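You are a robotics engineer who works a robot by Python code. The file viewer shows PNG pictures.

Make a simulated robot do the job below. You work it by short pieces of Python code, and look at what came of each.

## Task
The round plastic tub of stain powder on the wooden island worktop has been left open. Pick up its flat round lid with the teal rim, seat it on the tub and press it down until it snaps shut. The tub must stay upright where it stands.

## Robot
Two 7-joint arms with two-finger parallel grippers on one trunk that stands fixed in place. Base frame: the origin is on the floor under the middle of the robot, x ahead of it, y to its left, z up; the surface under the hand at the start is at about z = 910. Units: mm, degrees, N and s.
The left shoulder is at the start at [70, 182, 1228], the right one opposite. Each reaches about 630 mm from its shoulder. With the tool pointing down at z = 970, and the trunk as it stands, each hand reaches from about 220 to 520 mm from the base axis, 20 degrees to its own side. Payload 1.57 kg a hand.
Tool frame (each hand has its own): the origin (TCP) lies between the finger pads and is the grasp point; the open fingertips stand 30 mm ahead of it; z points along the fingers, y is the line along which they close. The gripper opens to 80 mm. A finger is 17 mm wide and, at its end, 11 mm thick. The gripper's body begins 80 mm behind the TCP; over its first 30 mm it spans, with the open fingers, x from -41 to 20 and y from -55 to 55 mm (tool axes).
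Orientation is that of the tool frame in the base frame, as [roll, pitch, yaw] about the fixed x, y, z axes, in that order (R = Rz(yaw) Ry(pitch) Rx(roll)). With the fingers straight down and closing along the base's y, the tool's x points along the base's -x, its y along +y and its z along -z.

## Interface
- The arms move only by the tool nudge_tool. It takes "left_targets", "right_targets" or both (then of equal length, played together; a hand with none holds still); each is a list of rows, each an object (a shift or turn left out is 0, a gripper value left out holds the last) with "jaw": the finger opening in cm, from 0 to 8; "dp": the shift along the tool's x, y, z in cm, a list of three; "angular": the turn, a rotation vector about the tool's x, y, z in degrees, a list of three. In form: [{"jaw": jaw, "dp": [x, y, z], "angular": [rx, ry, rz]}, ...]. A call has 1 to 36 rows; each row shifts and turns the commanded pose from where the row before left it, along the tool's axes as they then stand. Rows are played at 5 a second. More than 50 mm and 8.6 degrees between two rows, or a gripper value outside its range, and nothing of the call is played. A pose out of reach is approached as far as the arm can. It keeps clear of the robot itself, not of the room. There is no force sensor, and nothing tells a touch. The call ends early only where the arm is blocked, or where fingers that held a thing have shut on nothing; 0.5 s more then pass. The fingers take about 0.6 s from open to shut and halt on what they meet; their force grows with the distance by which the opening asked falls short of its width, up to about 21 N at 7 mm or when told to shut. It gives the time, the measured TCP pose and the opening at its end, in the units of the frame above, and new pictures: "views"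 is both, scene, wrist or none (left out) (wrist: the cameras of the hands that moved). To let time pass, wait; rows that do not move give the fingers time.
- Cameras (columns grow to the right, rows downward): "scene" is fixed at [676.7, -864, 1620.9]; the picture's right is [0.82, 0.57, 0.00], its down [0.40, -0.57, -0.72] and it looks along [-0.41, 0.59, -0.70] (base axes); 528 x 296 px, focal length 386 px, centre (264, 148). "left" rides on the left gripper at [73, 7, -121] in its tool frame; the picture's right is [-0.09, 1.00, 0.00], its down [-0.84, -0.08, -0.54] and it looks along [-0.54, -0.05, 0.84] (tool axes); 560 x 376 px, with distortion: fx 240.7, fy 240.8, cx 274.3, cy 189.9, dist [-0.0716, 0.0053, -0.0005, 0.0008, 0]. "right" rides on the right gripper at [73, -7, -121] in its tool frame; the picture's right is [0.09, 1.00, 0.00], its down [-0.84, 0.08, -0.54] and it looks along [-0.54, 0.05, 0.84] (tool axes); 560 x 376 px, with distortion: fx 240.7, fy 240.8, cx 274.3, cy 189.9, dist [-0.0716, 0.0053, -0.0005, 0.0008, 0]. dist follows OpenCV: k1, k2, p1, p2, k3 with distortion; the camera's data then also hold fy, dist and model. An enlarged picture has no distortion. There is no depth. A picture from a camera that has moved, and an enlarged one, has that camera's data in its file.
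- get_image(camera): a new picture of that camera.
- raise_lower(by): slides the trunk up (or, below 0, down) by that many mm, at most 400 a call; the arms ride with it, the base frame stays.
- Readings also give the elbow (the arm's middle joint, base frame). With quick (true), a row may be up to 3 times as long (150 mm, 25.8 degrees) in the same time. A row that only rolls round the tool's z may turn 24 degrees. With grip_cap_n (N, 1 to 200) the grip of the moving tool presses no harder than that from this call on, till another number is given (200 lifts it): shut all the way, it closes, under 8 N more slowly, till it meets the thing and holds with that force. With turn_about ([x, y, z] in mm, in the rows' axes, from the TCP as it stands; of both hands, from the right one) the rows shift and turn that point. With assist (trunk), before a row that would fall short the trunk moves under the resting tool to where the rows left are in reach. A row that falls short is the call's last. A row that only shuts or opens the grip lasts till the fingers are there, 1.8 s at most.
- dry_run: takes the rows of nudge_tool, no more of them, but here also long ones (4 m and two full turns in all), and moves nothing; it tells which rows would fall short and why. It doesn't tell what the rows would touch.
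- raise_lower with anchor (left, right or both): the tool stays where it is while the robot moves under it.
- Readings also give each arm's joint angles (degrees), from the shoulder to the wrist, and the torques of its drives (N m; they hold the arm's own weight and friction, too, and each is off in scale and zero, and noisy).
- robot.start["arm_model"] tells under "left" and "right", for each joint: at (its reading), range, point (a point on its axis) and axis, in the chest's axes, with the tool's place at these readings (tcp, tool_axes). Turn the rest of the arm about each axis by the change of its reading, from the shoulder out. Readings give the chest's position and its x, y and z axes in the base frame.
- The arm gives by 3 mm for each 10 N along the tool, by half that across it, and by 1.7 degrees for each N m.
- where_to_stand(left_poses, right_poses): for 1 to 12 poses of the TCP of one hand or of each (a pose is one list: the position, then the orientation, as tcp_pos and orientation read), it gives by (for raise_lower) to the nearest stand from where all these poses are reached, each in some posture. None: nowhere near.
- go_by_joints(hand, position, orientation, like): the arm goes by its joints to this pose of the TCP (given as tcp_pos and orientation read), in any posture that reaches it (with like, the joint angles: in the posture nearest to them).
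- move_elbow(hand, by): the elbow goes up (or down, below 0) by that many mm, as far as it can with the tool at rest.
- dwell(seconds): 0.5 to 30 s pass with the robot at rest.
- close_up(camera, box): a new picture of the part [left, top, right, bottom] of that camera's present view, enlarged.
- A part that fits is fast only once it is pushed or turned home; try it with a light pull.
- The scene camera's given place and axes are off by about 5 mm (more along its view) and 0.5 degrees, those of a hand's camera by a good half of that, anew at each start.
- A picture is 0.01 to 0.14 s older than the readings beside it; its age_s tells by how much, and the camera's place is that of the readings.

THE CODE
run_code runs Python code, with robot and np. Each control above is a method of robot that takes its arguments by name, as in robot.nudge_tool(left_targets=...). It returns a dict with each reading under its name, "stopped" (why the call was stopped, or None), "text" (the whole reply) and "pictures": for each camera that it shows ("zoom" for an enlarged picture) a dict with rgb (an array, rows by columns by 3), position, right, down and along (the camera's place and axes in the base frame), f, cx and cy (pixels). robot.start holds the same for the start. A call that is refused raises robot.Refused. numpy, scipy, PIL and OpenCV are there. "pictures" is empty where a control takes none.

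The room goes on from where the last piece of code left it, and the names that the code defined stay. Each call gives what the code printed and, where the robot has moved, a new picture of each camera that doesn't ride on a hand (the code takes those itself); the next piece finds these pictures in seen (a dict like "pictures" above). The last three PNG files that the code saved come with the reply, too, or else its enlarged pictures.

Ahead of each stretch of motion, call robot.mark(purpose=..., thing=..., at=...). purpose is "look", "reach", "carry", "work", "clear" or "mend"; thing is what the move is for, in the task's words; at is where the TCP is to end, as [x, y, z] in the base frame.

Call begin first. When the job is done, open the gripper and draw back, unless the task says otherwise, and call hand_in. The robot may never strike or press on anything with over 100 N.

Request:
begin()

```text
The code runs in /workdir/runs/start0.
time: 0.0
left_tcp_pos: [377.8, -48.4, 1191.4]
left_orientation: [179.9, 0.1, -180.0]
left_width: 80.2
left_joint angles: [117.4, -19.1, -81.7, 28.8, -75.8, 111.6, -127.5]
left_joint torques: [7.04, 2.35, 0.55, -1.3, -0.04, 0.12, 0.02]
left_elbow: [247.7, 88.8, 1325.6]
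right_tcp_pos: [161.1, -452.4, 1186.1]
right_orientation: [179.9, -0.1, -179.9]
right_width: 80.1
right_joint angles: [115.8, 21.8, 59.0, 89.8, 64.9, 109.1, 57.6]
right_joint torques: [2.97, -2.47, -3.35, -1.12, -0.04, 0.0, 0.02]
right_elbow: [239.2, -284.5, 1322.8]
trunk travel left (down, up): [-866.0, 74.0]
chest position: [2.6, -3.2, 1228.1]
chest axes: [[1.0, -0.0002, -0.0023], [0.0002, 1.0, 0.0023], [0.0023, -0.0023, 1.0]]
at 0 s; pictures: scene
```

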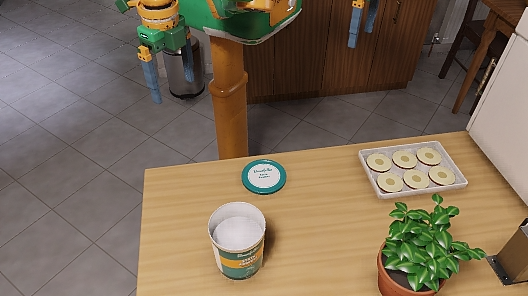

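```python
from PIL import Image
import json
print({k:v for k,v in robot.start.items() if k!='pictures'})
def info(p): return {k:(v if k!='rgb' else v.shape) for k,v in p.items()}
print(info(robot.start['pictures']['scene']))
z=robot.close_up(camera='scene',box=[185,145,315,290]); zp=z['pictures']['zoom']; print(info(zp))
Image.fromarray(zp['rgb']).save('z.png')
L=robot.get_image(camera='left')['pictures']['left']; R=robot.get_image(camera='right')['pictures']['right']
print(info(L),info(R))
Image.fromarray(L['rgb']).save('l.png');Image.fromarray(R['rgb']).save('r.png')
```

```text
{'stopped': None, 'text': 'time: 0.0\nleft_tcp_pos: [377.8, -48.4, 1191.4]\nleft_orientation: [179.9, 0.1, -180.0]\nleft_width: 80.2\nleft_joint angles: [117.4, -19.1, -81.7, 28.8, -75.8, 111.6, -127.5]\nleft_joint torques: [7.04, 2.35, 0.55, -1.3, -0.04, 0.12, 0.02]\nleft_elbow: [247.7, 88.8, 1325.6]\nright_tcp_pos: [161.1, -452.4, 1186.1]\nright_orientation: [179.9, -0.1, -179.9]\nright_width: 80.1\nright_joint angles: [115.8, 21.8, 59.0, 89.8, 64.9, 109.1, 57.6]\nright_joint torques: [2.97, -2.47, -3.35, -1.12, -0.04, 0.0, 0.02]\nright_elbow: [239.2, -284.5, 1322.8]\ntrunk travel left (down, up): [-866.0, 74.0]\nchest position: [2.6, -3.2, 1228.1]\nchest axes: [[1.0, -0.0002, -0.0023], [0.0002, 1.0, 0.0023], [0.0023, -0.0023, 1.0]]', 'time': 0.0, 'left_tcp_pos': [377.8, -48.4, 1191.4], 'left_orientation': [179.9, 0.1, -180.0], 'left_width': 80.2, 'left_joint angles': [117.4, -19.1, -81.7, 28.8, -75.8, 111.6, -127.5], 'left_joint torques': [7.04, 2.35, 0.55, -1.3, -0.04, 0.12, 0.02], 'left_elbow': [247.7, 88.8, 1325.6], 'right_tcp_pos': [161.1, -452.4, 1186.1], 'right_orientation': [179.9, -0.1, -179.9], 'right_width': 80.1, 'right_joint angles': [115.8, 21.8, 59.0, 89.8, 64.9, 109.1, 57.6],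 'right_joint torques': [2.97, -2.47, -3.35, -1.12, -0.04, 0.0, 0.02], 'right_elbow': [239.2, -284.5, 1322.8], 'trunk travel left (down, up)': [-866.0, 74.0], 'chest position': [2.6, -3.2, 1228.1], 'chest axes': [[1.0, -0.0002, -0.0023], [0.0002, 1.0, 0.0023], [0.0023, -0.0023, 1.0]], 'arm_model': {'left': {'at': [117.4, -19.13, -81.74, 28.79, -75.8, 111.63, -127.46], 'range': [[-66.0, 170.0], [-23.0, 147.0], [-147.0, 147.0], [2.0, 144.0], [-164.0, 164.0], [-115.0, 115.0], [-172.0, 172.0]], 'point': [[67.2, 132.6, -0.3], [67.2, 184.8, -0.5], [122.1, 163.4, 28.2], [242.2, 92.6, 94.6], [294.6, 59.9, 123.9], [371.9, -41.1, 175.1], [372.1, -41.3, 120.1]], 'axis': [[0.0, -1.0, 0.0023], [-0.4623, 0.002, 0.8867], [-0.8378, 0.3266, -0.4375], [0.4158, -0.1377, -0.899], [-0.5638, 0.7366, -0.3736], [0.7938, 0.6082, 0.001], [-0.0041, 0.0036, 1.0]], 'slides': [False, False, False, False, False, False, False], 'tcp': [372.7, -41.9, -34.9], 'tool_axes': [[-1.0, 0.0, -0.0041], [0.0001, 1.0, -0.0036], [0.0041, -0.0036, -1.0]]}, 'right': {'at': [115.77, 21.76, 59.04, 89.78, 64.9, 109.05, 57.62], 'range': [[-66.0, 170.0], [-23.0, 147.0], [-147.0, 147.0], [2.0, 144.0], [-164.0, 164.0], [-115.0, 115.0], [-172.0, 172.0]], 'point': [[67.2, -127.0, 0.2], [67.2, -179.2, 0.4], [121.9, -203.5, 27.0], [238.2, -277.8, 96.4], [224.2, -337.4, 126.6], [154.7, -446.7, 171.5], [154.9, -446.9, 116.5]], 'axis': [[0.0, -1.0, 0.0023], [0.4368, -0.0021, -0.8996], [0.8355, -0.3698, 0.4065], [0.203, -0.4797, -0.8536], [-0.5074, -0.7971, 0.3273], [0.8445, -0.5356, 0.0049], [0.0037, -0.0034, -1.0]], 'slides': [False, False, False, False, False, False, False], 'tcp': [155.4, -447.4, -38.5], 'tool_axes': [[-1.0, 0.0, -0.0037], [0.0001, 1.0, -0.0034], [0.0037, -0.0034, -1.0]]}}}
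{'position': array([ 676.7, -864. , 1620.9]), 'right': array([0.8186, 0.5744, 0.    ]), 'down': array([ 0.4004, -0.5706, -0.717 ]), 'along': array([-0.4118,  0.5869, -0.6971]), 'f': 385.6, 'cx': 264.0, 'cy': 148.0, 'age_s': 0.053, 'rgb': (296, 528, 3)}
{'position': array([ 676.7, -864. , 1620.9]), 'right': array([0.8186, 0.5744, 0.    ]), 'down': array([ 0.4004, -0.5706, -0.717 ]), 'along': array([-0.4118,  0.5869, -0.6971]), 'f': 787.2, 'cx': 292.6, 'cy': 6.1, 'age_s': 0.053, 'rgb': (296, 528, 3)}
{'position': array([ 304.7,  -40.7, 1312.5]), 'right': array([0.093 , 0.9956, 0.0014]), 'down': array([ 0.8363, -0.0788,  0.5425]), 'along': array([ 0.5402, -0.0493, -0.8401]), 'f': 240.7, 'cx': 274.3, 'cy': 189.9, 'fy': 240.8, 'dist': array([-0.0716,  0.0053, -0.0005,  0.0008,  0.    ]), 'model': 'radial', 'age_s': 0.035, 'rgb': (376, 560, 3)} {'position': array([  86.4, -459.8, 1309. ]), 'right': array([-0.0904,  0.9959,  0.0014]), 'down': array([0.8376, 0.0753, 0.541 ]), 'along': array([ 0.5386,  0.0501, -0.841 ]), 'f': 240.7, 'cx': 274.3, 'cy': 189.9, 'fy': 240.8, 'dist': array([-0.0716,  0.0053, -0.0005,  0.0008,  0.    ]), 'model': 'radial', 'age_s': 0.02, 'rgb': (376, 560, 3)}
at 0 s; pictures: z.png, l.png, r.png
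```

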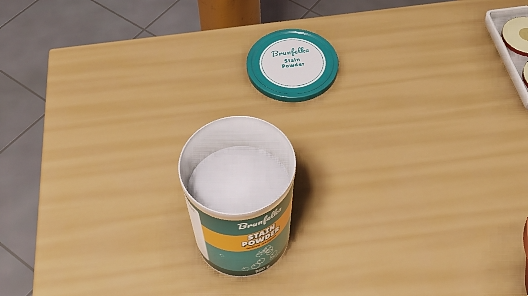

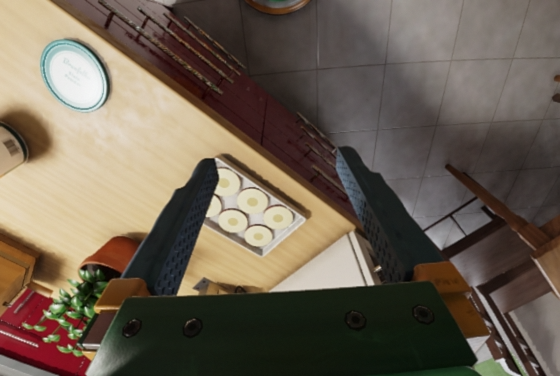

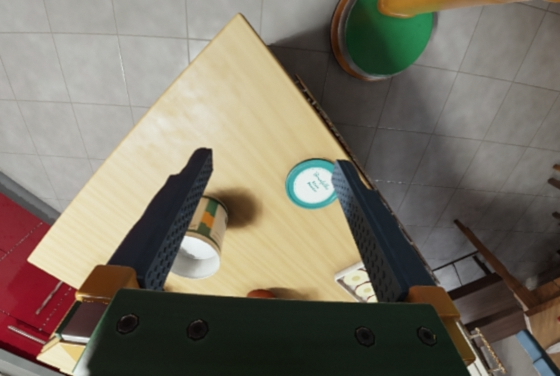

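```python
S=robot.start['pictures']['scene']
def zoom(cam,box,name,scale=2):
    p=robot.close_up(camera=cam,box=box)['pictures']['zoom']
    im=Image.fromarray(p['rgb']); im.resize((im.width*scale,im.height*scale),Image.LANCZOS).save(name); print(info(p))
    return p
zl=zoom('scene',[220,152,308,201.4],'zl.png')
zt=zoom('scene',[160,196,316,283.5],'zt.png')
zt2=zoom('scene',[185,197,290,256],'zt2.png')
```

```text
{'position': array([ 676.7, -864. , 1620.9]), 'right': array([0.8186, 0.5744, 0.    ]), 'down': array([ 0.4004, -0.5706, -0.717 ]), 'along': array([-0.4118,  0.5869, -0.6971]), 'f': 2310.7, 'cx': 264.0, 'cy': -24.0, 'age_s': 0.053, 'rgb': (296, 528, 3)}
{'position': array([ 676.7, -864. , 1620.9]), 'right': array([0.8186, 0.5744, 0.    ]), 'down': array([ 0.4004, -0.5706, -0.717 ]), 'along': array([-0.4118,  0.5869, -0.6971]), 'f': 1304.5, 'cx': 352.0, 'cy': -162.4, 'age_s': 0.053, 'rgb': (296, 528, 3)}
{'position': array([ 676.7, -864. , 1620.9]), 'right': array([0.8186, 0.5744, 0.    ]), 'down': array([ 0.4004, -0.5706, -0.717 ]), 'along': array([-0.4118,  0.5869, -0.6971]), 'f': 1934.7, 'cx': 396.9, 'cy': -245.8, 'age_s': 0.053, 'rgb': (296, 528, 3)}
at 0 s; pictures: zl.png, zt.png, zt2.png
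```

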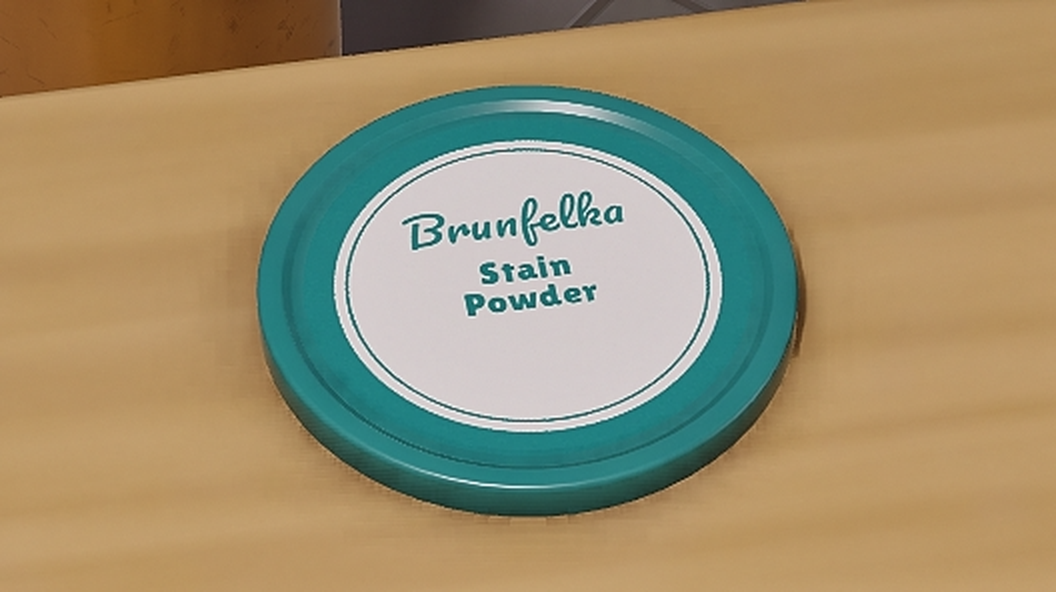

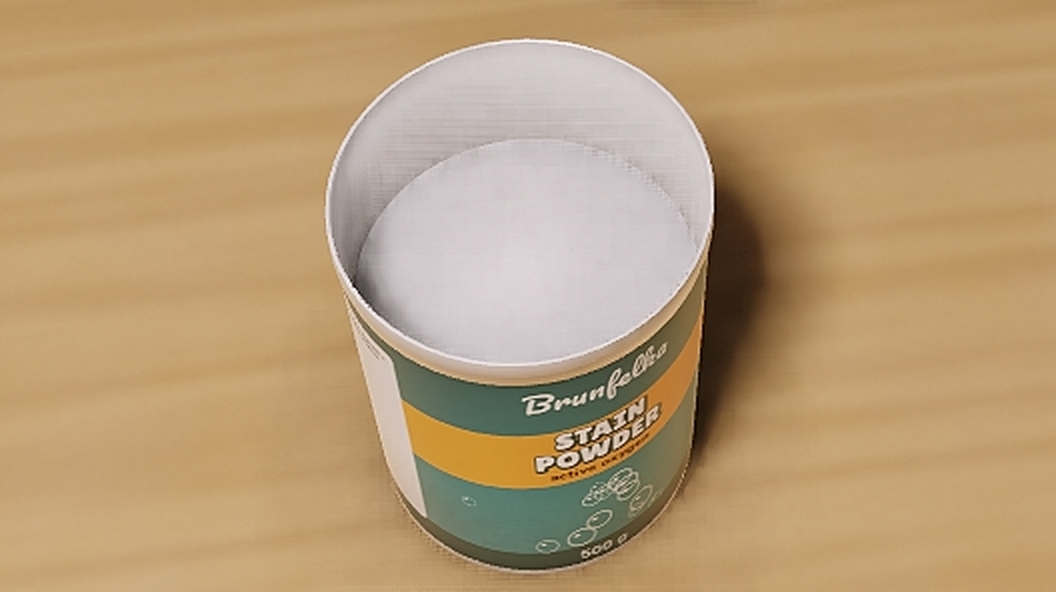

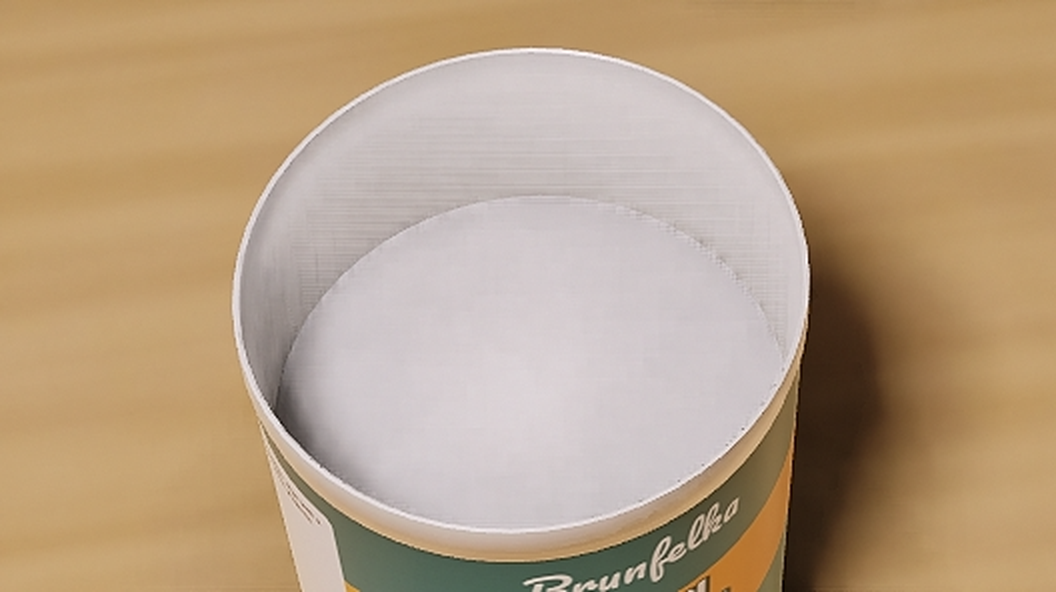

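```python
import cv2
from scipy.optimize import least_squares
from scipy.spatial.transform import Rotation as Rot
def ray(p,u,v):
    if 'dist' in p and p.get('dist') is not None:
        K=np.array([[p['f'],0,p['cx']],[0,p.get('fy',p['f']),p['cy']],[0,0,1.]])
        x,y=cv2.undistortPoints(np.array([[[u,v]]],float),K,np.array(p['dist'],float))[0,0]
    else: x,y=(u-p['cx'])/p['f'],(v-p['cy'])/p['f']
    d=np.array(p['along'])+x*np.array(p['right'])+y*np.array(p['down'])
    return np.array(p['position'],float),d/np.linalg.norm(d)
def atz(p,u,v,z):
    o,d=ray(p,u,v); return o+d*(z-o[2])/d[2]
def proj(p,X):
    X=np.atleast_2d(X)-p['position']
    A=np.linalg.inv(np.array([p['right'],p['down'],p['along']]).T)
    c=X@A.T
    x,y=c[:,0]/c[:,2],c[:,1]/c[:,2]
    if p.get('dist') is not None:
        k1,k2,p1,p2,k3=p['dist']; r2=x*x+y*y; k=1+k1*r2+k2*r2**2
        x,y=x*k+2*p1*x*y+p2*(r2+2*x*x),y*k+p1*(r2+2*y*y)+2*p2*x*y
    return np.c_[p['cx']+p['f']*x,p['cy']+p.get('fy',p['f'])*y]
np.set_printoptions(precision=2,suppress=True)
for u,v in [(257,290),(798,285),(528,85),(528,490)]: print('lid',atz(zl,u/2,v/2,920))
print(atz(zl,264,517/2,910))
for u,v in [(145,169),(466,131),(300,150.5),(137,290)]: print('edge',atz(S,u,v,910))
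print('R',atz(R,239,12,910),atz(R,314,183,920),atz(L,75,75,920))
zL=zoom('left',[10,30,145,120.6],'a.png')
zR=zoom('right',[270,150,368,215.8],'b.png')
zR2=zoom('right',[125,185,275,285.7],'c.png')
```

```text
lid [ 274.12 -385.71  920.  ]
lid [ 363.   -321.69  920.  ]
lid [ 285.81 -306.9   920.  ]
lid [ 348.79 -396.65  920.  ]
[ 348.   -395.53  910.  ]
edge [  56.12 -498.42  910.  ]
edge [676.04 111.26 910.  ]
edge [ 339.58 -218.87  910.  ]
edge [ 281.76 -725.25  910.  ]
R [  56.92 -510.81  910.  ] [ 313.38 -363.28  920.  ] [ 314.61 -355.14  920.  ]
{'position': array([ 304.7,  -40.7, 1312.5]), 'right': array([0.09, 1.  , 0.  ]), 'down': array([ 0.84, -0.08,  0.54]), 'along': array([ 0.54, -0.05, -0.84]), 'f': 782.8, 'cx': 992.8, 'cy': 602.8, 'age_s': 0.035, 'rgb': (375, 560, 3)}
{'position': array([  86.4, -459.8, 1309. ]), 'right': array([-0.09,  1.  ,  0.  ]), 'down': array([0.84, 0.08, 0.54]), 'along': array([ 0.54,  0.05, -0.84]), 'f': 1357.0, 'cx': 24.7, 'cy': 227.4, 'age_s': 0.02, 'rgb': (375, 560, 3)}
{'position': array([  86.4, -459.8, 1309. ]), 'right': array([-0.09,  1.  ,  0.  ]), 'down': array([0.84, 0.08, 0.54]), 'along': array([ 0.54,  0.05, -0.84]), 'f': 860.6, 'cx': 557.4, 'cy': 17.6, 'age_s': 0.02, 'rgb': (375, 560, 3)}
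at 0 s; pictures: a.png, b.png, c.png
```

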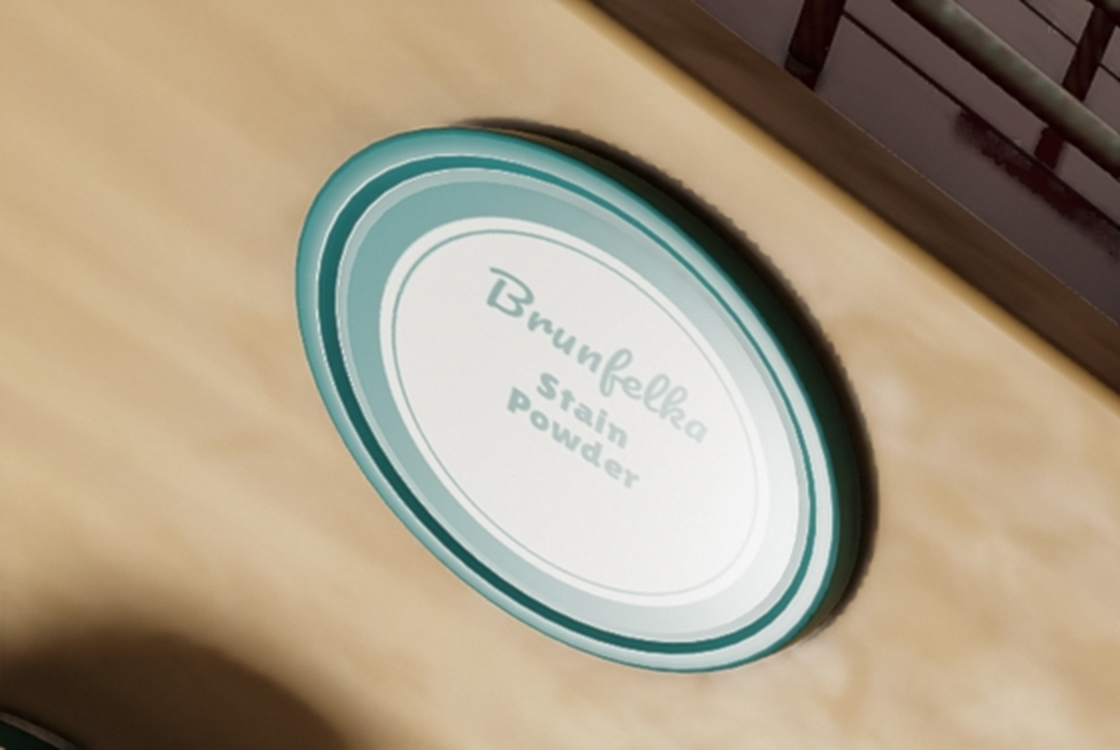

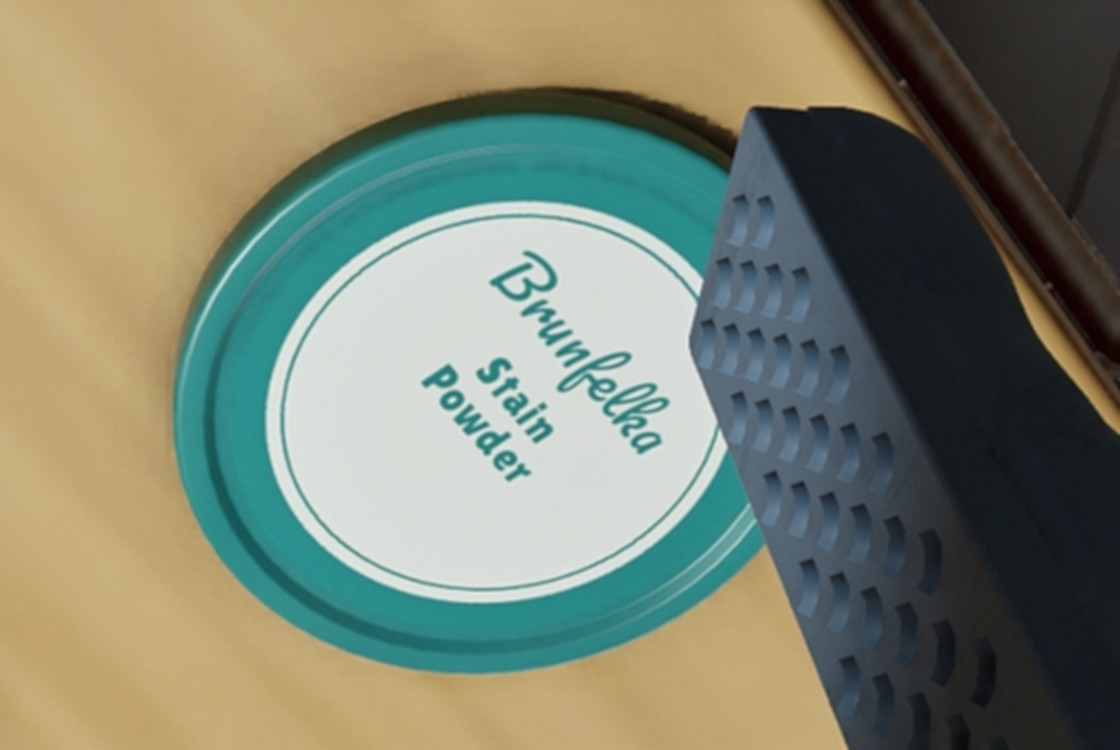

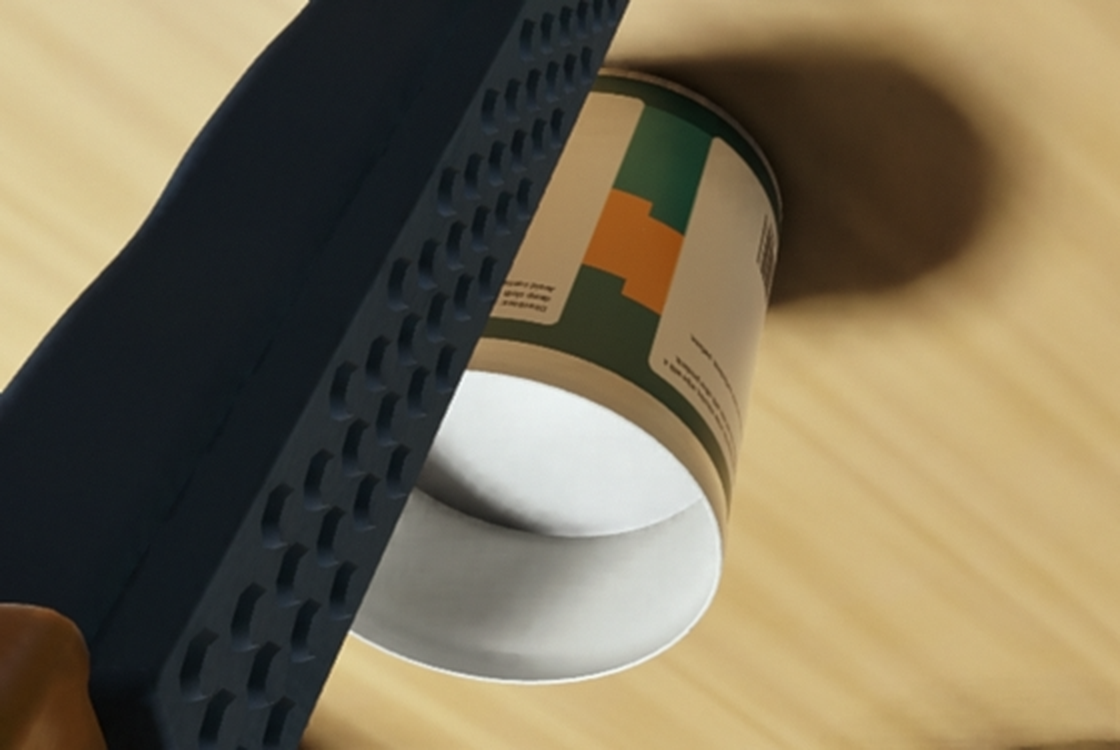

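```python
from scipy.ndimage import map_coordinates, gaussian_filter
def label_pts(p,thr,ch=0,mask=None):
    im=p['rgb'][:,:,ch].astype(np.float32)
    m=(cv2.GaussianBlur(im,(0,0),0.7)>thr).astype(np.uint8)
    return m
def circ(c,r,n=200,a0=0,a1=360):
    a=np.radians(np.linspace(a0,a1,n)); return np.c_[c[0]+r*np.cos(a),c[1]+r*np.sin(a),np.full(n,c[2])]
def fitc(p,pts,z):
    P=np.array([atz(p,u,v,z) for u,v in pts])[:,:2]
    r=least_squares(lambda q:np.hypot(*(P-q[:2]).T)-q[2],[*P.mean(0),50],loss='soft_l1',f_scale=0.3)
    return r.x,np.std(r.fun)
def h(l): return [((u+.5)/2-.5,(v+.5)/2-.5) for u,v in l]
labS=h([(333,287),(722,287),(528,139),(528,433)])
labL=h([(379,320),(478,216),(772,515),(672,606)])
labR=h([(265,420),(525,200),(470,603)])
def contour(p,seed,thr):
    im=p['rgb'].astype(np.float32)
    m=(cv2.GaussianBlur(im[:,:,0],(0,0),0.6)>thr).astype(np.uint8)
    m=cv2.morphologyEx(m,cv2.MORPH_CLOSE,np.ones((5,5),np.uint8))
    n,lab=cv2.connectedComponents(m); mm=(lab==lab[seed[1],seed[0]]).astype(np.uint8)
    c=max(cv2.findContours(mm,cv2.RETR_EXTERNAL,cv2.CHAIN_APPROX_NONE)[0],key=len)[:,0]
    return c[::4].astype(float)+0.5
cS=contour(zl,(264,185),125); cR=contour(zR,(200,250),130); cR=cR[cR[:,0]<335]
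cL=contour(zL,(240,230),195); cL=cL[cL[:,0]<300]
for z in [905,910,915,920,925]:
    print(z,fitc(zl,cS,z),fitc(zL,cL,z),fitc(zR,cR,z))
tS=h([(232,305),(540,46),(811,275),(515,535),(300,140),(750,150)])
tR=h([(470,370),(600,402),(680,462),(723,555),(660,655),(530,685),(355,637)])
for z in [1020,1030,1040,1050,1060]:
    print(z,fitc(zt2,tS,z),fitc(zR2,tR,z))
bS=h([(405,510),(450,553),(535,574),(620,552),(680,495)])
bR=h([(605,66),(680,85),(740,125),(780,190)])
for z in [905,910,915]: print(z,fitc(zt,bS,z),fitc(zR2,bR,z))
```

```text
905 (array([ 310.06, -341.47,   39.96]), np.float64(0.13947791435240509)) (array([ 320.06, -371.15,   41.56]), np.float64(2.2829277929928407)) (array([ 329.06, -357.59,   41.16]), np.float64(0.1095170091489321))
910 (array([ 312.62, -345.12,   39.68]), np.float64(0.13850348899902556)) (array([ 319.88, -367.09,   41.06]), np.float64(2.2528350737274994)) (array([ 326.05, -358.85,   40.65]), np.float64(0.10816147675770332))
915 (array([ 315.18, -348.77,   39.4 ]), np.float64(0.13752907054777458)) (array([ 319.7 , -363.03,   40.56]), np.float64(2.222764732881931)) (array([ 323.05, -360.12,   40.14]), np.float64(0.10680595025105885))
920 (array([ 317.74, -352.42,   39.13]), np.float64(0.13655465893215932)) (array([ 319.52, -358.97,   40.05]), np.float64(2.192718415882281)) (array([ 320.05, -361.38,   39.63]), np.float64(0.10545042951091717))
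925 (array([ 320.3 , -356.07,   38.85]), np.float64(0.13558025414352773)) (array([ 319.33, -354.92,   39.55]), np.float64(2.1626966239345173)) (array([ 317.04, -362.65,   39.12]), np.float64(0.1040949144224266))
1020 (array([ 397.47, -554.12,   53.57]), np.float64(0.9486940732662889)) (array([ 431.32, -581.86,   56.52]), np.float64(0.28310668459467625))
1030 (array([ 402.12, -559.28,   52.68]), np.float64(0.9324775796000656)) (array([ 419.38, -577.63,   54.56]), np.float64(0.2728697253702107))
1040 (array([ 406.76, -564.43,   51.78]), np.float64(0.9162505407789924)) (array([ 407.44, -573.41,   52.61]), np.float64(0.26265577294852743))
1050 (array([ 411.41, -569.59,   50.89]), np.float64(0.9000129735198952)) (array([ 395.51, -569.19,   50.65]), np.float64(0.25246694597181957))
1060 (array([ 416.05, -574.75,   50.  ]), np.float64(0.8837648523103018)) (array([ 383.57, -564.96,   48.7 ]), np.float64(0.24230546758861193))
905 (array([ 400.71, -557.  ,   48.23]), np.float64(0.12443320659553182)) (array([ 417.88, -578.47,   49.74]), np.float64(0.0023076476917436835))
910 (array([ 402.64, -559.14,   47.89]), np.float64(0.12355840108765552)) (array([ 413.78, -577.  ,   49.12]), np.float64(0.002279087695519191))
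915 (array([ 404.57, -561.28,   47.55]), np.float64(0.12268376773472295)) (array([ 409.68, -575.53,   48.51]), np.float64(0.002250527699338979))
at 0 s; pictures: none, as the robot has not moved
```

```python
AM=robot.start['arm_model']['right']
st=robot.start
def Rof(o): return Rot.from_euler('xyz',o,degrees=True).as_matrix()
def eul(Rm): return Rot.from_matrix(Rm).as_euler('xyz',degrees=True)
def pose(s): return np.array(s['right_tcp_pos'],float),Rof(s['right_orientation'])
def fk(q,s=None,full=False):
    s=s or st
    Rm=np.eye(3); t=np.zeros(3); pts=[];axs=[]
    for i in range(7):
        p=np.array(AM['point'][i]); a=np.array(AM['axis'][i]); a/=np.linalg.norm(a)
        pts.append(Rm@p+t); axs.append(Rm@a)
        Ri=Rot.from_rotvec(a*np.radians(q[i]-AM['at'][i])).as_matrix()
        t=t+Rm@(p-Ri@p); Rm=Rm@Ri
    C=np.array(s['chest axes']).T; c=np.array(s['chest position'])
    P=C@(Rm@np.array(AM['tcp'])+t)+c; O=C@Rm@np.array(AM['tool_axes']).T
    if full: return P,O,np.array(pts)@C.T+c,np.array(axs)@C.T
    return P,O
print(fk(st['right_joint angles']))
def rows_from(path,start):
    p0,R0=start; rows=[]
    for it in path:
        p,Rm=it[0],it[1]
        r={'dp':(R0.T@(np.array(p)-p0)/10).tolist(),'angular':Rot.from_matrix(R0.T@Rm).as_rotvec(degrees=True).tolist()}
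        if len(it)>2 and it[2] is not None: r['jaw']=float(it[2])
        rows.append(r); p0,R0=np.array(p,float),Rm
    return rows
def seg(a,b,n=None,step=35,ang=7.5,jaw=None,ease=False):
    rv=Rot.from_matrix(a[1].T@b[1]).as_rotvec()
    if n is None: n=int(max(1,np.ceil(np.linalg.norm(b[0]-a[0])/step),np.ceil(np.degrees(np.linalg.norm(rv))/ang)))
    out=[]
    for i in range(1,n+1):
        t=i/n
        if ease: t=0.5*t+0.5*(3*t*t-2*t**3)
        out.append((a[0]+(b[0]-a[0])*t,a[1]@Rot.from_rotvec(rv*t).as_matrix(),jaw))
    return out
UP=np.array([0,0,1.])
def dirv(a): return np.array([np.cos(np.radians(a)),np.sin(np.radians(a)),0])
def Rside(az,pitch=0,ydown=True):
    d=dirv(az); z=d*np.cos(np.radians(pitch))-UP*np.sin(np.radians(pitch))
    x=np.cross(d,UP)*(1 if ydown else -1)
    return np.array([x,np.cross(z,x),z]).T
def Rdown(az,lean=0):
    d=dirv(az); z=-UP*np.cos(np.radians(lean))+d*np.sin(np.radians(lean)); y=np.cross(UP,d)
    return np.array([np.cross(y,z),y,z]).T
# edge from the right camera
for u,v in [(241,13),(268,47),(296,85),(330,132),(420,256)]: print(atz(R,u,v,910))
for u,v in h([(822,0),(900,105),(1120,400)]): print('zR',atz(zR,u,v,910))
for u,v in h([(590,0),(850,185),(1120,395)]): print('zL',atz(zL,u,v,910))
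lid=np.array([320,-360.5,910.]); tub=np.array([408,-572,1040.]); AZ=-45.3; D=dirv(AZ)
A0=(lid+D*72+UP*95,Rdown(AZ)); A1=(lid+D*72+UP*35,Rdown(AZ)); A2=(lid+D*8+UP*35,Rdown(AZ)); A3=(lid+D*12+UP*75,Rdown(AZ))
l2=lid-D*52
for yd in (True,False):
  for az in (-45,-25):
    d=dirv(az)
    G0=(l2-d*105+UP*6,Rside(az,0,yd)); G1=(l2-d*73+UP*6,Rside(az,0,yd))
    T0=(tub-D*73+UP*40,Rside(-48,5,yd)); T1=(tub-D*73+UP*22,Rside(-48,10,yd)); P=(tub-D*18+UP*35,Rside(-48,55,yd))
    r=robot.dry_run(right_targets=rows_from([A0,A1,A2,A3,G0,G1,T0,T1,P],pose(st)))
    print(yd,az,r['text'])
```

```text
(array([ 157.66, -450.44, 1188.29]), array([[-1.,  0.,  0.],
       [ 0.,  1., -0.],
       [-0., -0., -1.]]))
[  57.9  -508.02  910.  ]
[  97.06 -467.57  910.  ]
[ 145.7 -420.   910. ]
[ 215.61 -351.42  910.  ]
[504.69 -56.66 910.  ]
zR [ 245.92 -322.37  910.  ]
zR [ 262.66 -305.39  910.  ]
zR [ 314.09 -253.04  910.  ]
zL [ 244.93 -320.82  910.  ]
zL [ 280.2  -283.35  910.  ]
zL [ 324.61 -241.33  910.  ]
True -45 right hand would fall short: row 5, 6, 7, 8, 9 (row 5: the arm would meet the robot's body; short by 134.0 mm and 89.0 degrees; another posture of the arm reaches the last pose; with assist the robot looks for a place from which the rows are in reach)
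True -25 right hand would fall short: row 5, 6, 7, 8, 9 (row 5: the arm would meet the robot's body; short by 135.0 mm and 99.0 degrees; another posture of the arm reaches the last pose; with assist the robot looks for a place from which the rows are in reach)
False -45 right hand would fall short: row 5, 6, 7, 9 (row 5: joint 4 at its end (1 is at the shoulder); short by 114.0 mm and 73.0 degrees; another posture of the arm reaches the last pose; with assist the robot looks for a place from which the rows are in reach)
False -25 right hand would fall short: row 5, 6, 7, 9 (row 5: joint 3, 6 at its end (1 is at the shoulder); short by 82.0 mm and 49.0 degrees; another posture of the arm reaches the last pose; with assist the robot looks for a place from which the rows are in reach)
at 0 s; pictures: scene
```

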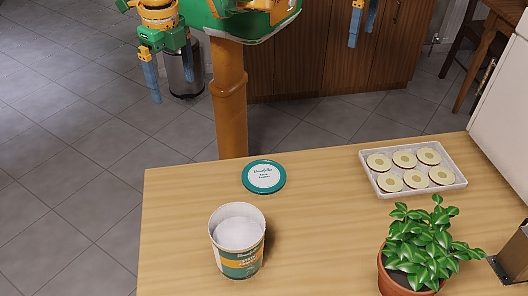

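```python
LIM=np.array(AM['range'],float)
PT=np.array(AM['point']); AX=np.array(AM['axis']); AX/=np.linalg.norm(AX,axis=1)[:,None]; AT=np.array(AM['at'])
def skew(a): return np.array([[0,-a[2],a[1]],[a[2],0,-a[0]],[-a[1],a[0],0]])
SK=[skew(a) for a in AX]; SK2=[k@k for k in SK]
def fk(q,s=None,full=False,dz=0):
    s=s or st
    Rm=np.array(s['chest axes']).T.copy(); t=np.array(s['chest position'],float)+UP*dz; pts=[];axs=[]
    for i in range(7):
        pts.append(Rm@PT[i]+t); axs.append(Rm@AX[i]); th=np.radians(q[i]-AT[i])
        Ri=np.eye(3)+np.sin(th)*SK[i]+(1-np.cos(th))*SK2[i]
        t=t+Rm@(PT[i]-Ri@PT[i]); Rm=Rm@Ri
    P=Rm@np.array(AM['tcp'])+t; O=Rm@np.array(AM['tool_axes']).T
    return (P,O,np.array(pts),np.array(axs)) if full else (P,O)
def jac(q,s=None,dz=0):
    P,O,pts,axs=fk(q,s,True,dz)
    return P,O,np.r_[np.cross(axs,P-pts).T,axs.T*200],pts
def ik(T,q0,dz=0,it=60,margin=2):
    q=np.array(q0,float)
    for _ in range(it):
        P,O,J,pts=jac(q,None,dz)
        e=np.r_[T[0]-P,200*Rot.from_matrix(T[1]@O.T).as_rotvec()]
        if np.linalg.norm(e)<0.3: break
        dq=np.degrees(J.T@np.linalg.solve(J@J.T+100*np.eye(6),e)); dq*=min(1,25/np.abs(dq).max())
        q=np.clip(q+dq,LIM[:,0]+margin,LIM[:,1]-margin)
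    return q,np.linalg.norm(e),pts
rng=np.random.default_rng(0)
def sols(T,dz=0,n=40):
    out=[]
    for _ in range(n):
        q,e,pts=ik(T,rng.uniform(LIM[:,0],LIM[:,1]),dz)
        if e<1 and all(np.abs(q-o[0]).max()>25 for o in out): out.append((q,pts[3],pts[5]))
    return sorted(out,key=lambda o:(o[0][5]>0,o[0][2]))
np.set_printoptions(precision=0,suppress=True,linewidth=150)
print('A2'); [print(*o) for o in sols(A2)]
for yd in (True,False):
  for az in (-65,-45,-25,-5):
    G1=(l2-dirv(az)*80+UP*6,Rside(az,0,yd)); print('G',yd,az); [print(*o) for o in sols(G1)]
  T1=(tub-D*73+UP*22,Rside(-48,10,yd)); print('T',yd); [print(*o) for o in sols(T1)]
  P=(tub-D*18+UP*35,Rside(-48,55,yd)); print('P',yd); [print(*o) for o in sols(P)]
```

```text
[161. -61. 916.]
G True -45
[ -15.   30.  -67.   94.  -79. -113.   32.] [  27. -276. 1034.] [  78. -118.  916.]
[ -19.   29.  -61.   94.   97.  109. -149.] [  14. -270. 1035.] [  78. -119.  916.]
[ -45.  -14.   -3.   94.   44.   58. -132.] [ -63. -130. 1061.] [  78. -118.  916.]
G True -25
[ -10.   49.  -88.   95.  -79. -113.   48.] [  42. -332. 1069.] [  21. -201.  916.]
[-39.  40. -46.  95. -99. -89.  47.] [ -29. -310. 1079.] [  21. -201.  916.]
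[ 155.  133.  113.   95.  -88. -102.   47.] [   8. -327. 1075.] [  21. -201.  916.]
[ 136.  145.  144.   95. -105.  -82.   49.] [ -47. -297. 1082.] [  21. -201.  916.]
[ -14.   49.  -83.   95.   99.  110. -133.] [  33. -331. 1071.] [  21. -201.  916.]
[ -54.   -3.    8.   95.   23.   49. -101.] [ -93. -172. 1081.] [  21. -201.  916.]
[-48. -21.  28.  95. -12.  47. -74.] [ -71. -114. 1074.] [  21. -201.  916.]
[ 168.  131.   94.   95.  100.  112. -132.] [  38. -332. 1070.] [  20. -201.  916.]
G True -5
[   2.   59. -113.   84.  -82. -113.   67.] [  66. -358. 1096.] [  -5. -298.  916.]
[ -16.   60.  -86.   84.  -92. -103.   66.] [  35. -361. 1105.] [  -5. -298.  916.]
[ -56.   19.    9.   85. -162.  -59.   99.] [ -89. -256. 1096.] [  -5. -298.  916.]
[-50.   0.  31.  85. 162. -58. 124.] [ -84. -194. 1072.] [  -5. -298.  916.]
[   7.  -15.  120.   85.   82. -113.  156.] [  84. -144. 1012.] [  -5. -298.  916.]
[ 132.  130.  145.   84. -116.  -81.   72.] [ -30. -340. 1113.] [  -6. -298.  916.]
[   2.   59. -113.   85.   98.  113. -113.] [  66. -358. 1096.] [  -5. -298.  916.]
[ -49.   48.  -32.   85.   62.   80. -108.] [ -35. -338. 1113.] [  -5. -298.  916.]
[-56.  17.  11.  85.  14.  58. -79.] [ -91. -249. 1094.] [  -5. -298.  916.]
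[-47.  -4.  37.  85. -26.  60. -51.] [ -78. -182. 1065.] [  -5. -298.  916.]
[ 157.  120.  103.   85.   84.   99. -114.] [  25. -360. 1107.] [  -6. -298.  916.]
[  7. -15. 120.  85. -98. 113. -24.] [  84. -144. 1012.] [  -5. -298.  916.]
[ 132.  130.  145.   85.   64.   81. -108.] [ -30. -340. 1113.] [  -6. -298.  916.]
T True
[  69.   97. -108.  113.  -20.  -67.   36.] [  62. -402. 1223.] [ 218. -366. 1099.]
[ 30.  97. -73. 113. -19. -69.  41.] [  73. -402. 1236.] [ 218. -366. 1099.]
[-23. 106. -30. 113. -15. -72.  55.] [ 106. -396. 1265.] [ 218. -366. 1098.]
[-32.  49.  26. 113. -21. -51. -12.] [  16. -354. 1102.] [ 218. -366. 1099.]
[-62.  75.  32. 113. -21. -63.  23.] [  40. -397. 1190.] [ 218. -366. 1099.]
[-11.  22.  38. 113.  -9. -42. -57.] [  49. -278. 1031.] [ 218. -366. 1099.]
[  13.    1.   57.  113.   10.  -42. -109.] [ 129. -203. 1017.] [ 218. -366. 1099.]
[  55.  -10.   96.  113.   22.  -57. -170.] [ 248. -166. 1101.] [ 218. -366. 1099.]
[105.  18. 139. 113.  10. -76. 125.] [ 270. -264. 1266.] [ 218. -366. 1099.]
[165.  77. 145. 113. -16. -71.  51.] [  97. -398. 1258.] [ 218. -366. 1098.]
[ -46.   65.   25.  113.  158.   58. -170.] [  25. -385. 1156.] [ 218. -366. 1099.]
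[-33.  50.  26. 113. 159.  52. 170.] [  16. -357. 1106.] [ 218. -366. 1098.]
P True
[ 86.  81. -79.  65.  67. -66. -54.] [ 127. -394. 1228.] [ 315. -470. 1247.]
[ 62.  78. -48.  65.  60. -71. -57.] [ 130. -393. 1213.] [ 315. -469. 1247.]
[ 46.  72. -19.  65.  49. -78. -62.] [ 138. -388. 1191.] [ 315. -470. 1247.]
[-33. 118.  -2.  65. 108. -40. -53.] [ 144. -375. 1302.] [ 315. -469. 1247.]
[ 44.  53.  15.  65.  19. -90. -79.] [ 174. -360. 1151.] [ 315. -470. 1247.]
[-47. 103.  39.  65.  81. -57. -51.] [ 128. -392. 1258.] [ 315. -470. 1247.]
[  75.   22.   66.   65.  -46.  -80. -120.] [ 261. -283. 1188.] [ 315. -470. 1247.]
[ 122.   79. -125.   65. -104.   60.  128.] [ 127. -393. 1248.] [ 315. -470. 1247.]
[  92.   81.  -87.   65. -112.   65.  126.] [ 127. -394. 1231.] [ 315. -470. 1247.]
[-40. 136. -27.  65. -20.  25. 101.] [ 182. -341. 1330.] [ 315. -470. 1247.]
[  42.   63.   -1.   65. -144.   84.  111.] [ 152. -377. 1169.] [ 315. -470. 1247.]
[-34. 111.  12.  65. -86.  47. 129.] [ 134. -385. 1284.] [ 315. -470. 1247.]
[ -64.  100.   63.   65. -106.   61.  128.] [ 127. -394. 1244.] [ 315. -470. 1247.]
[ 79.  21.  70.  65. 129.  77.  57.] [ 264. -279. 1198.] [ 315. -470. 1247.]
G False -65
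[ -26.  -21.   -7.   82. -123.  -78. -149.] [   2. -102. 1035.] [161. -61. 916.]
[-12.   7. -46.  82.  95. 111.  23.] [  41. -194. 1011.] [161. -61. 916.]
[-26. -21.  -7.  82.  57.  78.  31.] [   2. -102. 1035.] [161. -61. 916.]
G False -45
[ -15.   31.  -67.   94.  -79. -113. -148.] [  27. -276. 1034.] [  78. -119.  916.]
[ -44.  -21.    5.   94. -147.  -53. -124.] [ -57. -106. 1066.] [  78. -119.  916.]
[-18.  29. -63.  94.  98. 110.  31.] [  19. -272. 1034.] [  78. -119.  916.]
[-37.  11. -29.  94.  74.  83.  33.] [ -46. -215. 1044.] [  78. -119.  916.]
[-44. -21.   5.  94.  33.  53.  56.] [ -57. -106. 1066.] [  78. -119.  916.]
G False -25
[ -10.   49.  -88.   95.  -79. -113. -132.] [  42. -332. 1069.] [  21. -201.  916.]
[ -38.   40.  -47.   95.  -99.  -90. -133.] [ -27. -312. 1079.] [  21. -201.  916.]
[ -53.   -6.   11.   95. -162.  -48.  -97.] [ -92. -163. 1080.] [  21. -201.  916.]
[-10.  49. -88.  95. 101. 113.  48.] [  42. -332. 1069.] [  21. -201.  916.]
[-43.  36. -38.  95.  76.  84.  49.] [ -44. -300. 1081.] [  21. -201.  916.]
G False -5
[   2.   59. -113.   84.  -82. -113. -113.] [  66. -358. 1096.] [  -5. -298.  916.]
[ -34.   57.  -59.   84. -103.  -93. -112.] [   4. -356. 1110.] [  -5. -298.  916.]
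[-50.   0.  32.  85. 162. -59. -56.] [ -84. -195. 1072.] [  -5. -298.  916.]
[-19. -20.  83.  85. 110. -87. -27.] [   5. -128. 1025.] [  -5. -298.  916.]
[ 150.  122.  114.   84. -100.  -95. -113.] [  12. -358. 1109.] [  -5. -298.  916.]
[   7.  -15.  120.   85.   82. -113.  -24.] [  84. -144. 1012.] [  -5. -298.  916.]
[   2.   59. -113.   84.   98.  113.   67.] [  66. -358. 1096.] [  -5. -298.  916.]
[-36.  57. -57.  85.  76.  92.  68.] [   1. -355. 1111.] [  -5. -298.  916.]
[-37. -13.  54.  85. -46.  69. 142.] [ -51. -150. 1047.] [  -5. -298.  916.]
[168. 120.  88.  85.  90. 105.  66.] [  42. -361. 1103.] [  -6. -298.  916.]
[132. 130. 145.  85.  64.  81.  72.] [ -30. -340. 1113.] [  -6. -298.  916.]
T False
[ -12.  102.  -38.  113.  -17.  -71. -130.] [  93. -399. 1255.] [ 218. -366. 1099.]
[-33.  50.  26. 113. -21. -52. 170.] [  16. -357. 1106.] [ 218. -366. 1098.]
[ -63.   76.   32.  113.  -21.  -63. -157.] [  40. -397. 1191.] [ 218. -366. 1098.]
[-16.  29.  34. 113. -13. -43. 135.] [  35. -298. 1045.] [ 218. -366. 1098.]
[ 16.  -1.  60. 113.  12. -43.  65.] [ 140. -197. 1020.] [ 218. -366. 1098.]
[ 33.  -9.  76. 113.  19. -48.  38.] [ 194. -172. 1047.] [ 218. -366. 1098.]
[ 93.   6. 129. 113.  15. -72. -36.] [ 285. -224. 1226.] [ 218. -366. 1098.]
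[-52.  70.  27. 113. 158.  60.  16.] [  31. -391. 1172.] [ 218. -367. 1099.]
[  55.  -10.   96.  113. -158.   57. -170.] [ 249. -166. 1102.] [ 218. -366. 1098.]
P False
[-40. 137. -27.  65. 162. -25. 100.] [ 183. -340. 1330.] [ 315. -470. 1247.]
[ 42.  67.  -7.  65.  41. -82. 114.] [ 146. -382. 1177.] [ 315. -470. 1247.]
[-35. 110.  14.  65.  93. -48. 129.] [ 133. -386. 1281.] [ 315. -470. 1247.]
[ 49.  44.  26.  65.   5. -92.  92.] [ 195. -342. 1144.] [ 315. -470. 1247.]
[ 79.  21.  70.  65. -51. -77.  58.] [ 264. -280. 1196.] [ 315. -470. 1247.]
[ 133.   36.  142.   65. -162.  -25.   76.] [ 205. -321. 1331.] [ 315. -470. 1247.]
[ 128.   78. -134.   65. -102.   58.  -52.] [ 127. -393. 1253.] [ 315. -470. 1247.]
[  66.   79.  -53.   65. -118.   70.  -56.] [ 129. -393. 1216.] [ 315. -470. 1247.]
[-45. 143. -36.  65.  10.  24. -99.] [ 200. -325. 1332.] [ 315. -470. 1247.]
[-33. 123.  -9.  65. -62.  35. -56.] [ 152. -367. 1313.] [ 315. -470. 1247.]
[-38. 107.  23.  65. -93.  52. -51.] [ 130. -389. 1271.] [ 315. -470. 1247.]
[  60.   32.   45.   65.  160.   90. -105.] [ 231. -311. 1153.] [ 315. -470. 1247.]
[ -64.  100.   63.   65. -106.   61.  -52.] [ 127. -394. 1244.] [ 315. -470. 1247.]
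[ 100.   19.   98.   65.   99.   57. -132.] [ 267. -273. 1261.] [ 315. -470. 1247.]
[ 125.   28.  129.   65.   52.   31. -123.] [ 229. -302. 1321.] [ 315. -470. 1247.]
at 0 s; pictures: none, as the robot has not moved
```

```python
def jpath(q0,q1,n=21):
    out=[]
    for t in np.linspace(0,1,n):
        P,O,pts,_=fk(q0+(q1-q0)*t,None,True); out.append((P,O,pts))
    return out
def jstats(q0,q1):
    pa=jpath(q0,q1); P=np.array([p[0] for p in pa]); tip=np.array([p[0]+30*p[1][:,2] for p in pa])
    ln=np.linalg.norm(np.diff(P,axis=0),axis=1).sum()
    an=sum(np.degrees(Rot.from_matrix(a[1].T@b[1]).magnitude()) for a,b in zip(pa,pa[1:]))
    u=(P[-1]-P[0]); Lu=np.linalg.norm(u); u/=Lu
    tt=np.clip((P-P[0])@u,0,Lu); dev=np.linalg.norm(P-P[0]-tt[:,None]*u,axis=1).max()
    dt=np.hypot(np.maximum(0,np.hypot(*(tip[:,:2]-tub[:2]).T)-53),np.maximum(0,tip[:,2]-1040)).min()
    return dict(len=round(ln),straight=round(Lu),ang=round(an),dev=round(dev),minz=round(tip[:,2].min()),tub=round(dt))
def track(q,poses):
    cur=fk(q); out=[]
    for T in poses:
        for w in seg(cur,T,step=15,ang=4):
            q,e,pts=ik(w,q)
        out.append((q.copy(),round(e),pts[3])); cur=T
    return out
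q0=np.array(st['right_joint angles'])
print('flip at start')
for nm,O in [('down20',Rdown(AZ,20)),('down35',Rdown(AZ,35)),('side70T',Rside(AZ,70,True)),('side70F',Rside(AZ,70,False)),('side50T',Rside(AZ,50,True)),('side50F',Rside(AZ,50,False))]:
    T=(lid+D*30+UP*110,O)
    c=[(jstats(q0,o[0]),o) for o in sols(T,n=60)]
    for s_,o in sorted(c,key=lambda c:c[0]['len'])[:6]: print(nm,o[0],o[1],s_)
print('flip after slide')
tr=track(q0,[A0,A1,A2,A3]); print(tr); q3=tr[-1][0]
for yd in (True,False):
    T=(l2-dirv(-25)*100+UP*80,Rside(-25,15,yd))
    c=[(jstats(q3,o[0]),o) for o in sols(T,n=60)]
    for s_,o in sorted(c,key=lambda c:c[0]['len'])[:10]: print(yd,o[0],o[1],s_)
```

```text
flip at start
down20 [ 86. -20.  89. 114. 109.  78. 130.] [ 282. -128. 1214.] {'len': 278, 'straight': 258, 'ang': 52, 'dev': 45, 'minz': 992, 'tub': 115}
down20 [ 50.  -7.  51. 114. 135. 113. 151.] [ 246. -174. 1097.] {'len': 284, 'straight': 258, 'ang': 56, 'dev': 51, 'minz': 992, 'tub': 108}
down20 [113. -14. 116. 114. -85. -51. -56.] [ 273. -148. 1303.] {'len': 754, 'straight': 258, 'ang': 316, 'dev': 168, 'minz': 992, 'tub': 42}
down20 [  11.   63.    5.  114. -128.  107. -121.] [ 111. -378. 1136.] {'len': 954, 'straight': 258, 'ang': 238, 'dev': 308, 'minz': 992, 'tub': 139}
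down20 [  55.  -11.   57.  114.  -51. -107.  -34.] [ 256. -160. 1114.] {'len': 1040, 'straight': 258, 'ang': 329, 'dev': 290, 'minz': 992, 'tub': 62}
down20 [  82.   88.  -84.  114. -110.   82. -107.] [ 100. -400. 1226.] {'len': 1148, 'straight': 258, 'ang': 211, 'dev': 380, 'minz': 992, 'tub': 139}
down35 [ 30.  -8.  42. 129. 153. 107. 163.] [ 195. -168. 1048.] {'len': 297, 'straight': 258, 'ang': 73, 'dev': 64, 'minz': 995, 'tub': 89}
down35 [121. -15. 131. 129. -46. -37. -94.] [ 262. -144. 1326.] {'len': 547, 'straight': 258, 'ang': 306, 'dev': 110, 'minz': 995, 'tub': 74}
down35 [ -64.   88.   54.  129. -132.   80.  -91.] [  85. -401. 1221.] {'len': 942, 'straight': 258, 'ang': 311, 'dev': 278, 'minz': 996, 'tub': 133}
down35 [   4.   37.   18.  129. -162.  112. -138.] [ 104. -320. 1060.] {'len': 967, 'straight': 258, 'ang': 260, 'dev': 319, 'minz': 995, 'tub': 133}
down35 [  32.   -9.   44.  129.  -28. -106.  -18.] [ 198. -163. 1051.] {'len': 1047, 'straight': 258, 'ang': 320, 'dev': 291, 'minz': 995, 'tub': 93}
down35 [  75.   92.  -85.  129. -132.   79.  -90.] [  86. -401. 1225.] {'len': 1137, 'straight': 258, 'ang': 228, 'dev': 379, 'minz': 995, 'tub': 133}
side70T [ 63. -15.  65. 114. 122. 100.  50.] [ 267. -145. 1139.] {'len': 279, 'straight': 258, 'ang': 50, 'dev': 46, 'minz': 992, 'tub': 114}
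side70T [129.  -3. 133. 114.  82.  30.  35.] [ 250. -186. 1353.] {'len': 284, 'straight': 258, 'ang': 50, 'dev': 49, 'minz': 992, 'tub': 110}
side70T [ 109.  -16.  112.  114.  -83.  -56. -146.] [ 277. -141. 1289.] {'len': 773, 'straight': 258, 'ang': 388, 'dev': 176, 'minz': 992, 'tub': 42}
side70T [  11.   65.    4.  114. -127.  105.  151.] [ 109. -381. 1143.] {'len': 959, 'straight': 258, 'ang': 331, 'dev': 309, 'minz': 992, 'tub': 139}
side70T [  28.   86.  -28.  114. -112.   85.  162.] [ 100. -399. 1214.] {'len': 1067, 'straight': 258, 'ang': 332, 'dev': 342, 'minz': 992, 'tub': 139}
side70T [  50.   -7.   52.  114.  -45. -113. -119.] [ 247. -173. 1098.] {'len': 1072, 'straight': 258, 'ang': 383, 'dev': 302, 'minz': 992, 'tub': 67}
side70F [ 100.  -19.  103.  114.  102.   65. -144.] [ 281. -132. 1259.] {'len': 279, 'straight': 258, 'ang': 226, 'dev': 45, 'minz': 992, 'tub': 112}
side70F [  50.   -7.   51.  114.  135.  113. -119.] [ 246. -174. 1097.] {'len': 284, 'straight': 258, 'ang': 225, 'dev': 51, 'minz': 992, 'tub': 108}
side70F [ 87. -20.  90. 114. -72. -77.  40.] [ 282. -128. 1218.] {'len': 873, 'straight': 258, 'ang': 269, 'dev': 221, 'minz': 992, 'tub': 47}
side70F [ -64.   92.   61.  114. -110.   80.  -16.] [ 100. -400. 1230.] {'len': 952, 'straight': 258, 'ang': 290, 'dev': 269, 'minz': 992, 'tub': 139}
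side70F [  10.   73.   -1.  114. -121.   98.  -24.] [ 103. -391. 1168.] {'len': 985, 'straight': 258, 'ang': 247, 'dev': 314, 'minz': 992, 'tub': 139}
side70F [ -23.   96.   16.  114. -107.   75.  -14.] [ 102. -399. 1248.] {'len': 1033, 'straight': 258, 'ang': 275, 'dev': 309, 'minz': 992, 'tub': 139}
side50T [ 37. -21.  53. 133. 148.  93.  60.] [ 208. -121. 1069.] {'len': 294, 'straight': 258, 'ang': 64, 'dev': 61, 'minz': 997, 'tub': 90}
side50T [ 19.  -2.  35. 133. 162. 105.  86.] [ 158. -187. 1027.] {'len': 313, 'straight': 258, 'ang': 77, 'dev': 78, 'minz': 997, 'tub': 78}
side50T [113. -21. 127. 133. 144.  46.  -4.] [ 269. -121. 1297.] {'len': 332, 'straight': 258, 'ang': 73, 'dev': 83, 'minz': 997, 'tub': 83}
side50T [129.  -5. 143. 133. 162.  34. -39.] [ 250. -179. 1353.] {'len': 363, 'straight': 258, 'ang': 90, 'dev': 110, 'minz': 997, 'tub': 60}
side50T [116. -18. 131. 133. -34. -43. 170.] [ 267. -130. 1310.] {'len': 521, 'straight': 258, 'ang': 155, 'dev': 104, 'minz': 997, 'tub': 75}
side50T [  -3.   43.   16.  133. -162.  105.  141.] [  83. -336. 1071.] {'len': 976, 'straight': 258, 'ang': 328, 'dev': 320, 'minz': 997, 'tub': 132}
side50F [116. -18. 131. 133. 146.  43. 170.] [ 267. -130. 1309.] {'len': 337, 'straight': 258, 'ang': 145, 'dev': 87, 'minz': 997, 'tub': 79}
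side50F [129.  -5. 143. 133. 162.  34. 141.] [ 250. -179. 1353.] {'len': 363, 'straight': 258, 'ang': 153, 'dev': 110, 'minz': 997, 'tub': 60}
side50F [121. -15. 135. 133. -30. -40. -17.] [ 263. -143. 1324.] {'len': 498, 'straight': 258, 'ang': 229, 'dev': 105, 'minz': 997, 'tub': 82}
side50F [ -64.   88.   50.  133. -141.   81.    4.] [  84. -401. 1219.] {'len': 942, 'straight': 258, 'ang': 308, 'dev': 281, 'minz': 997, 'tub': 131}
side50F [ 38. -21.  53. 133. -32. -93.  60.] [ 208. -121. 1069.] {'len': 952, 'straight': 258, 'ang': 276, 'dev': 257, 'minz': 997, 'tub': 91}
side50F [ -38.   86.   25.  133. -142.   82.    2.] [  81. -401. 1210.] {'len': 973, 'straight': 258, 'ang': 293, 'dev': 300, 'minz': 997, 'tub': 131}
flip after slide
[(array([ 85.,   6.,  86.,  65.,  97.,  92., 154.]), 0, array([ 284., -229., 1210.])), (array([ 77.,   7.,  91.,  61., 102.,  85., 157.]), 0, array([ 278., -233., 1179.])), (array([ 76.,  -9.,  92.,  92., 104.,  86., 142.]), 0, array([ 282., -169., 1174.])), (array([ 81.,  -9.,  88.,  93.,  99.,  91., 141.]), 0, array([ 286., -171., 1195.]))]
True [ 114.  124.  145.  138.   89.   87. -152.] [ -45. -355. 1157.] {'len': 449, 'straight': 162, 'ang': 160, 'dev': 148, 'minz': 912, 'tub': 155}
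True [ -64.   57.  -38.  138.   89.   89. -152.] [ -39. -358. 1155.] {'len': 815, 'straight': 161, 'ang': 395, 'dev': 300, 'minz': 955, 'tub': 151}
True [ -37.   67.  -69.  138.   95.  105. -152.] [  12. -375. 1139.] {'len': 824, 'straight': 162, 'ang': 402, 'dev': 298, 'minz': 955, 'tub': 140}
True [ 145.  113.  109.  138.  -85. -106.   28.] [  15. -375. 1138.] {'len': 1159, 'straight': 162, 'ang': 271, 'dev': 421, 'minz': 840, 'tub': 138}
True [-64.  57. -38. 138. -91. -89.  28.] [ -39. -358. 1155.] {'len': 1401, 'straight': 161, 'ang': 407, 'dev': 413, 'minz': 955, 'tub': 150}
True [ -18.   68.  -90.  138.  -83. -113.   29.] [  38. -377. 1131.] {'len': 1664, 'straight': 162, 'ang': 409, 'dev': 492, 'minz': 954, 'tub': 129}
False [158. 112.  94. 138.  97. 112.  29.] [  33. -377. 1133.] {'len': 440, 'straight': 162, 'ang': 100, 'dev': 173, 'minz': 955, 'tub': 130}
False [114. 124. 145. 138.  89.  87.  28.] [ -45. -356. 1157.] {'len': 448, 'straight': 162, 'ang': 106, 'dev': 148, 'minz': 912, 'tub': 155}
False [-31.  67. -75. 138.  95. 108.  29.] [  21. -376. 1137.] {'len': 829, 'straight': 162, 'ang': 273, 'dev': 298, 'minz': 955, 'tub': 137}
False [ 161.  112.   90.  138.  -83. -113. -151.] [  37. -377. 1131.] {'len': 1198, 'straight': 162, 'ang': 370, 'dev': 442, 'minz': 853, 'tub': 131}
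at 0 s; pictures: none, as the robot has not moved
```

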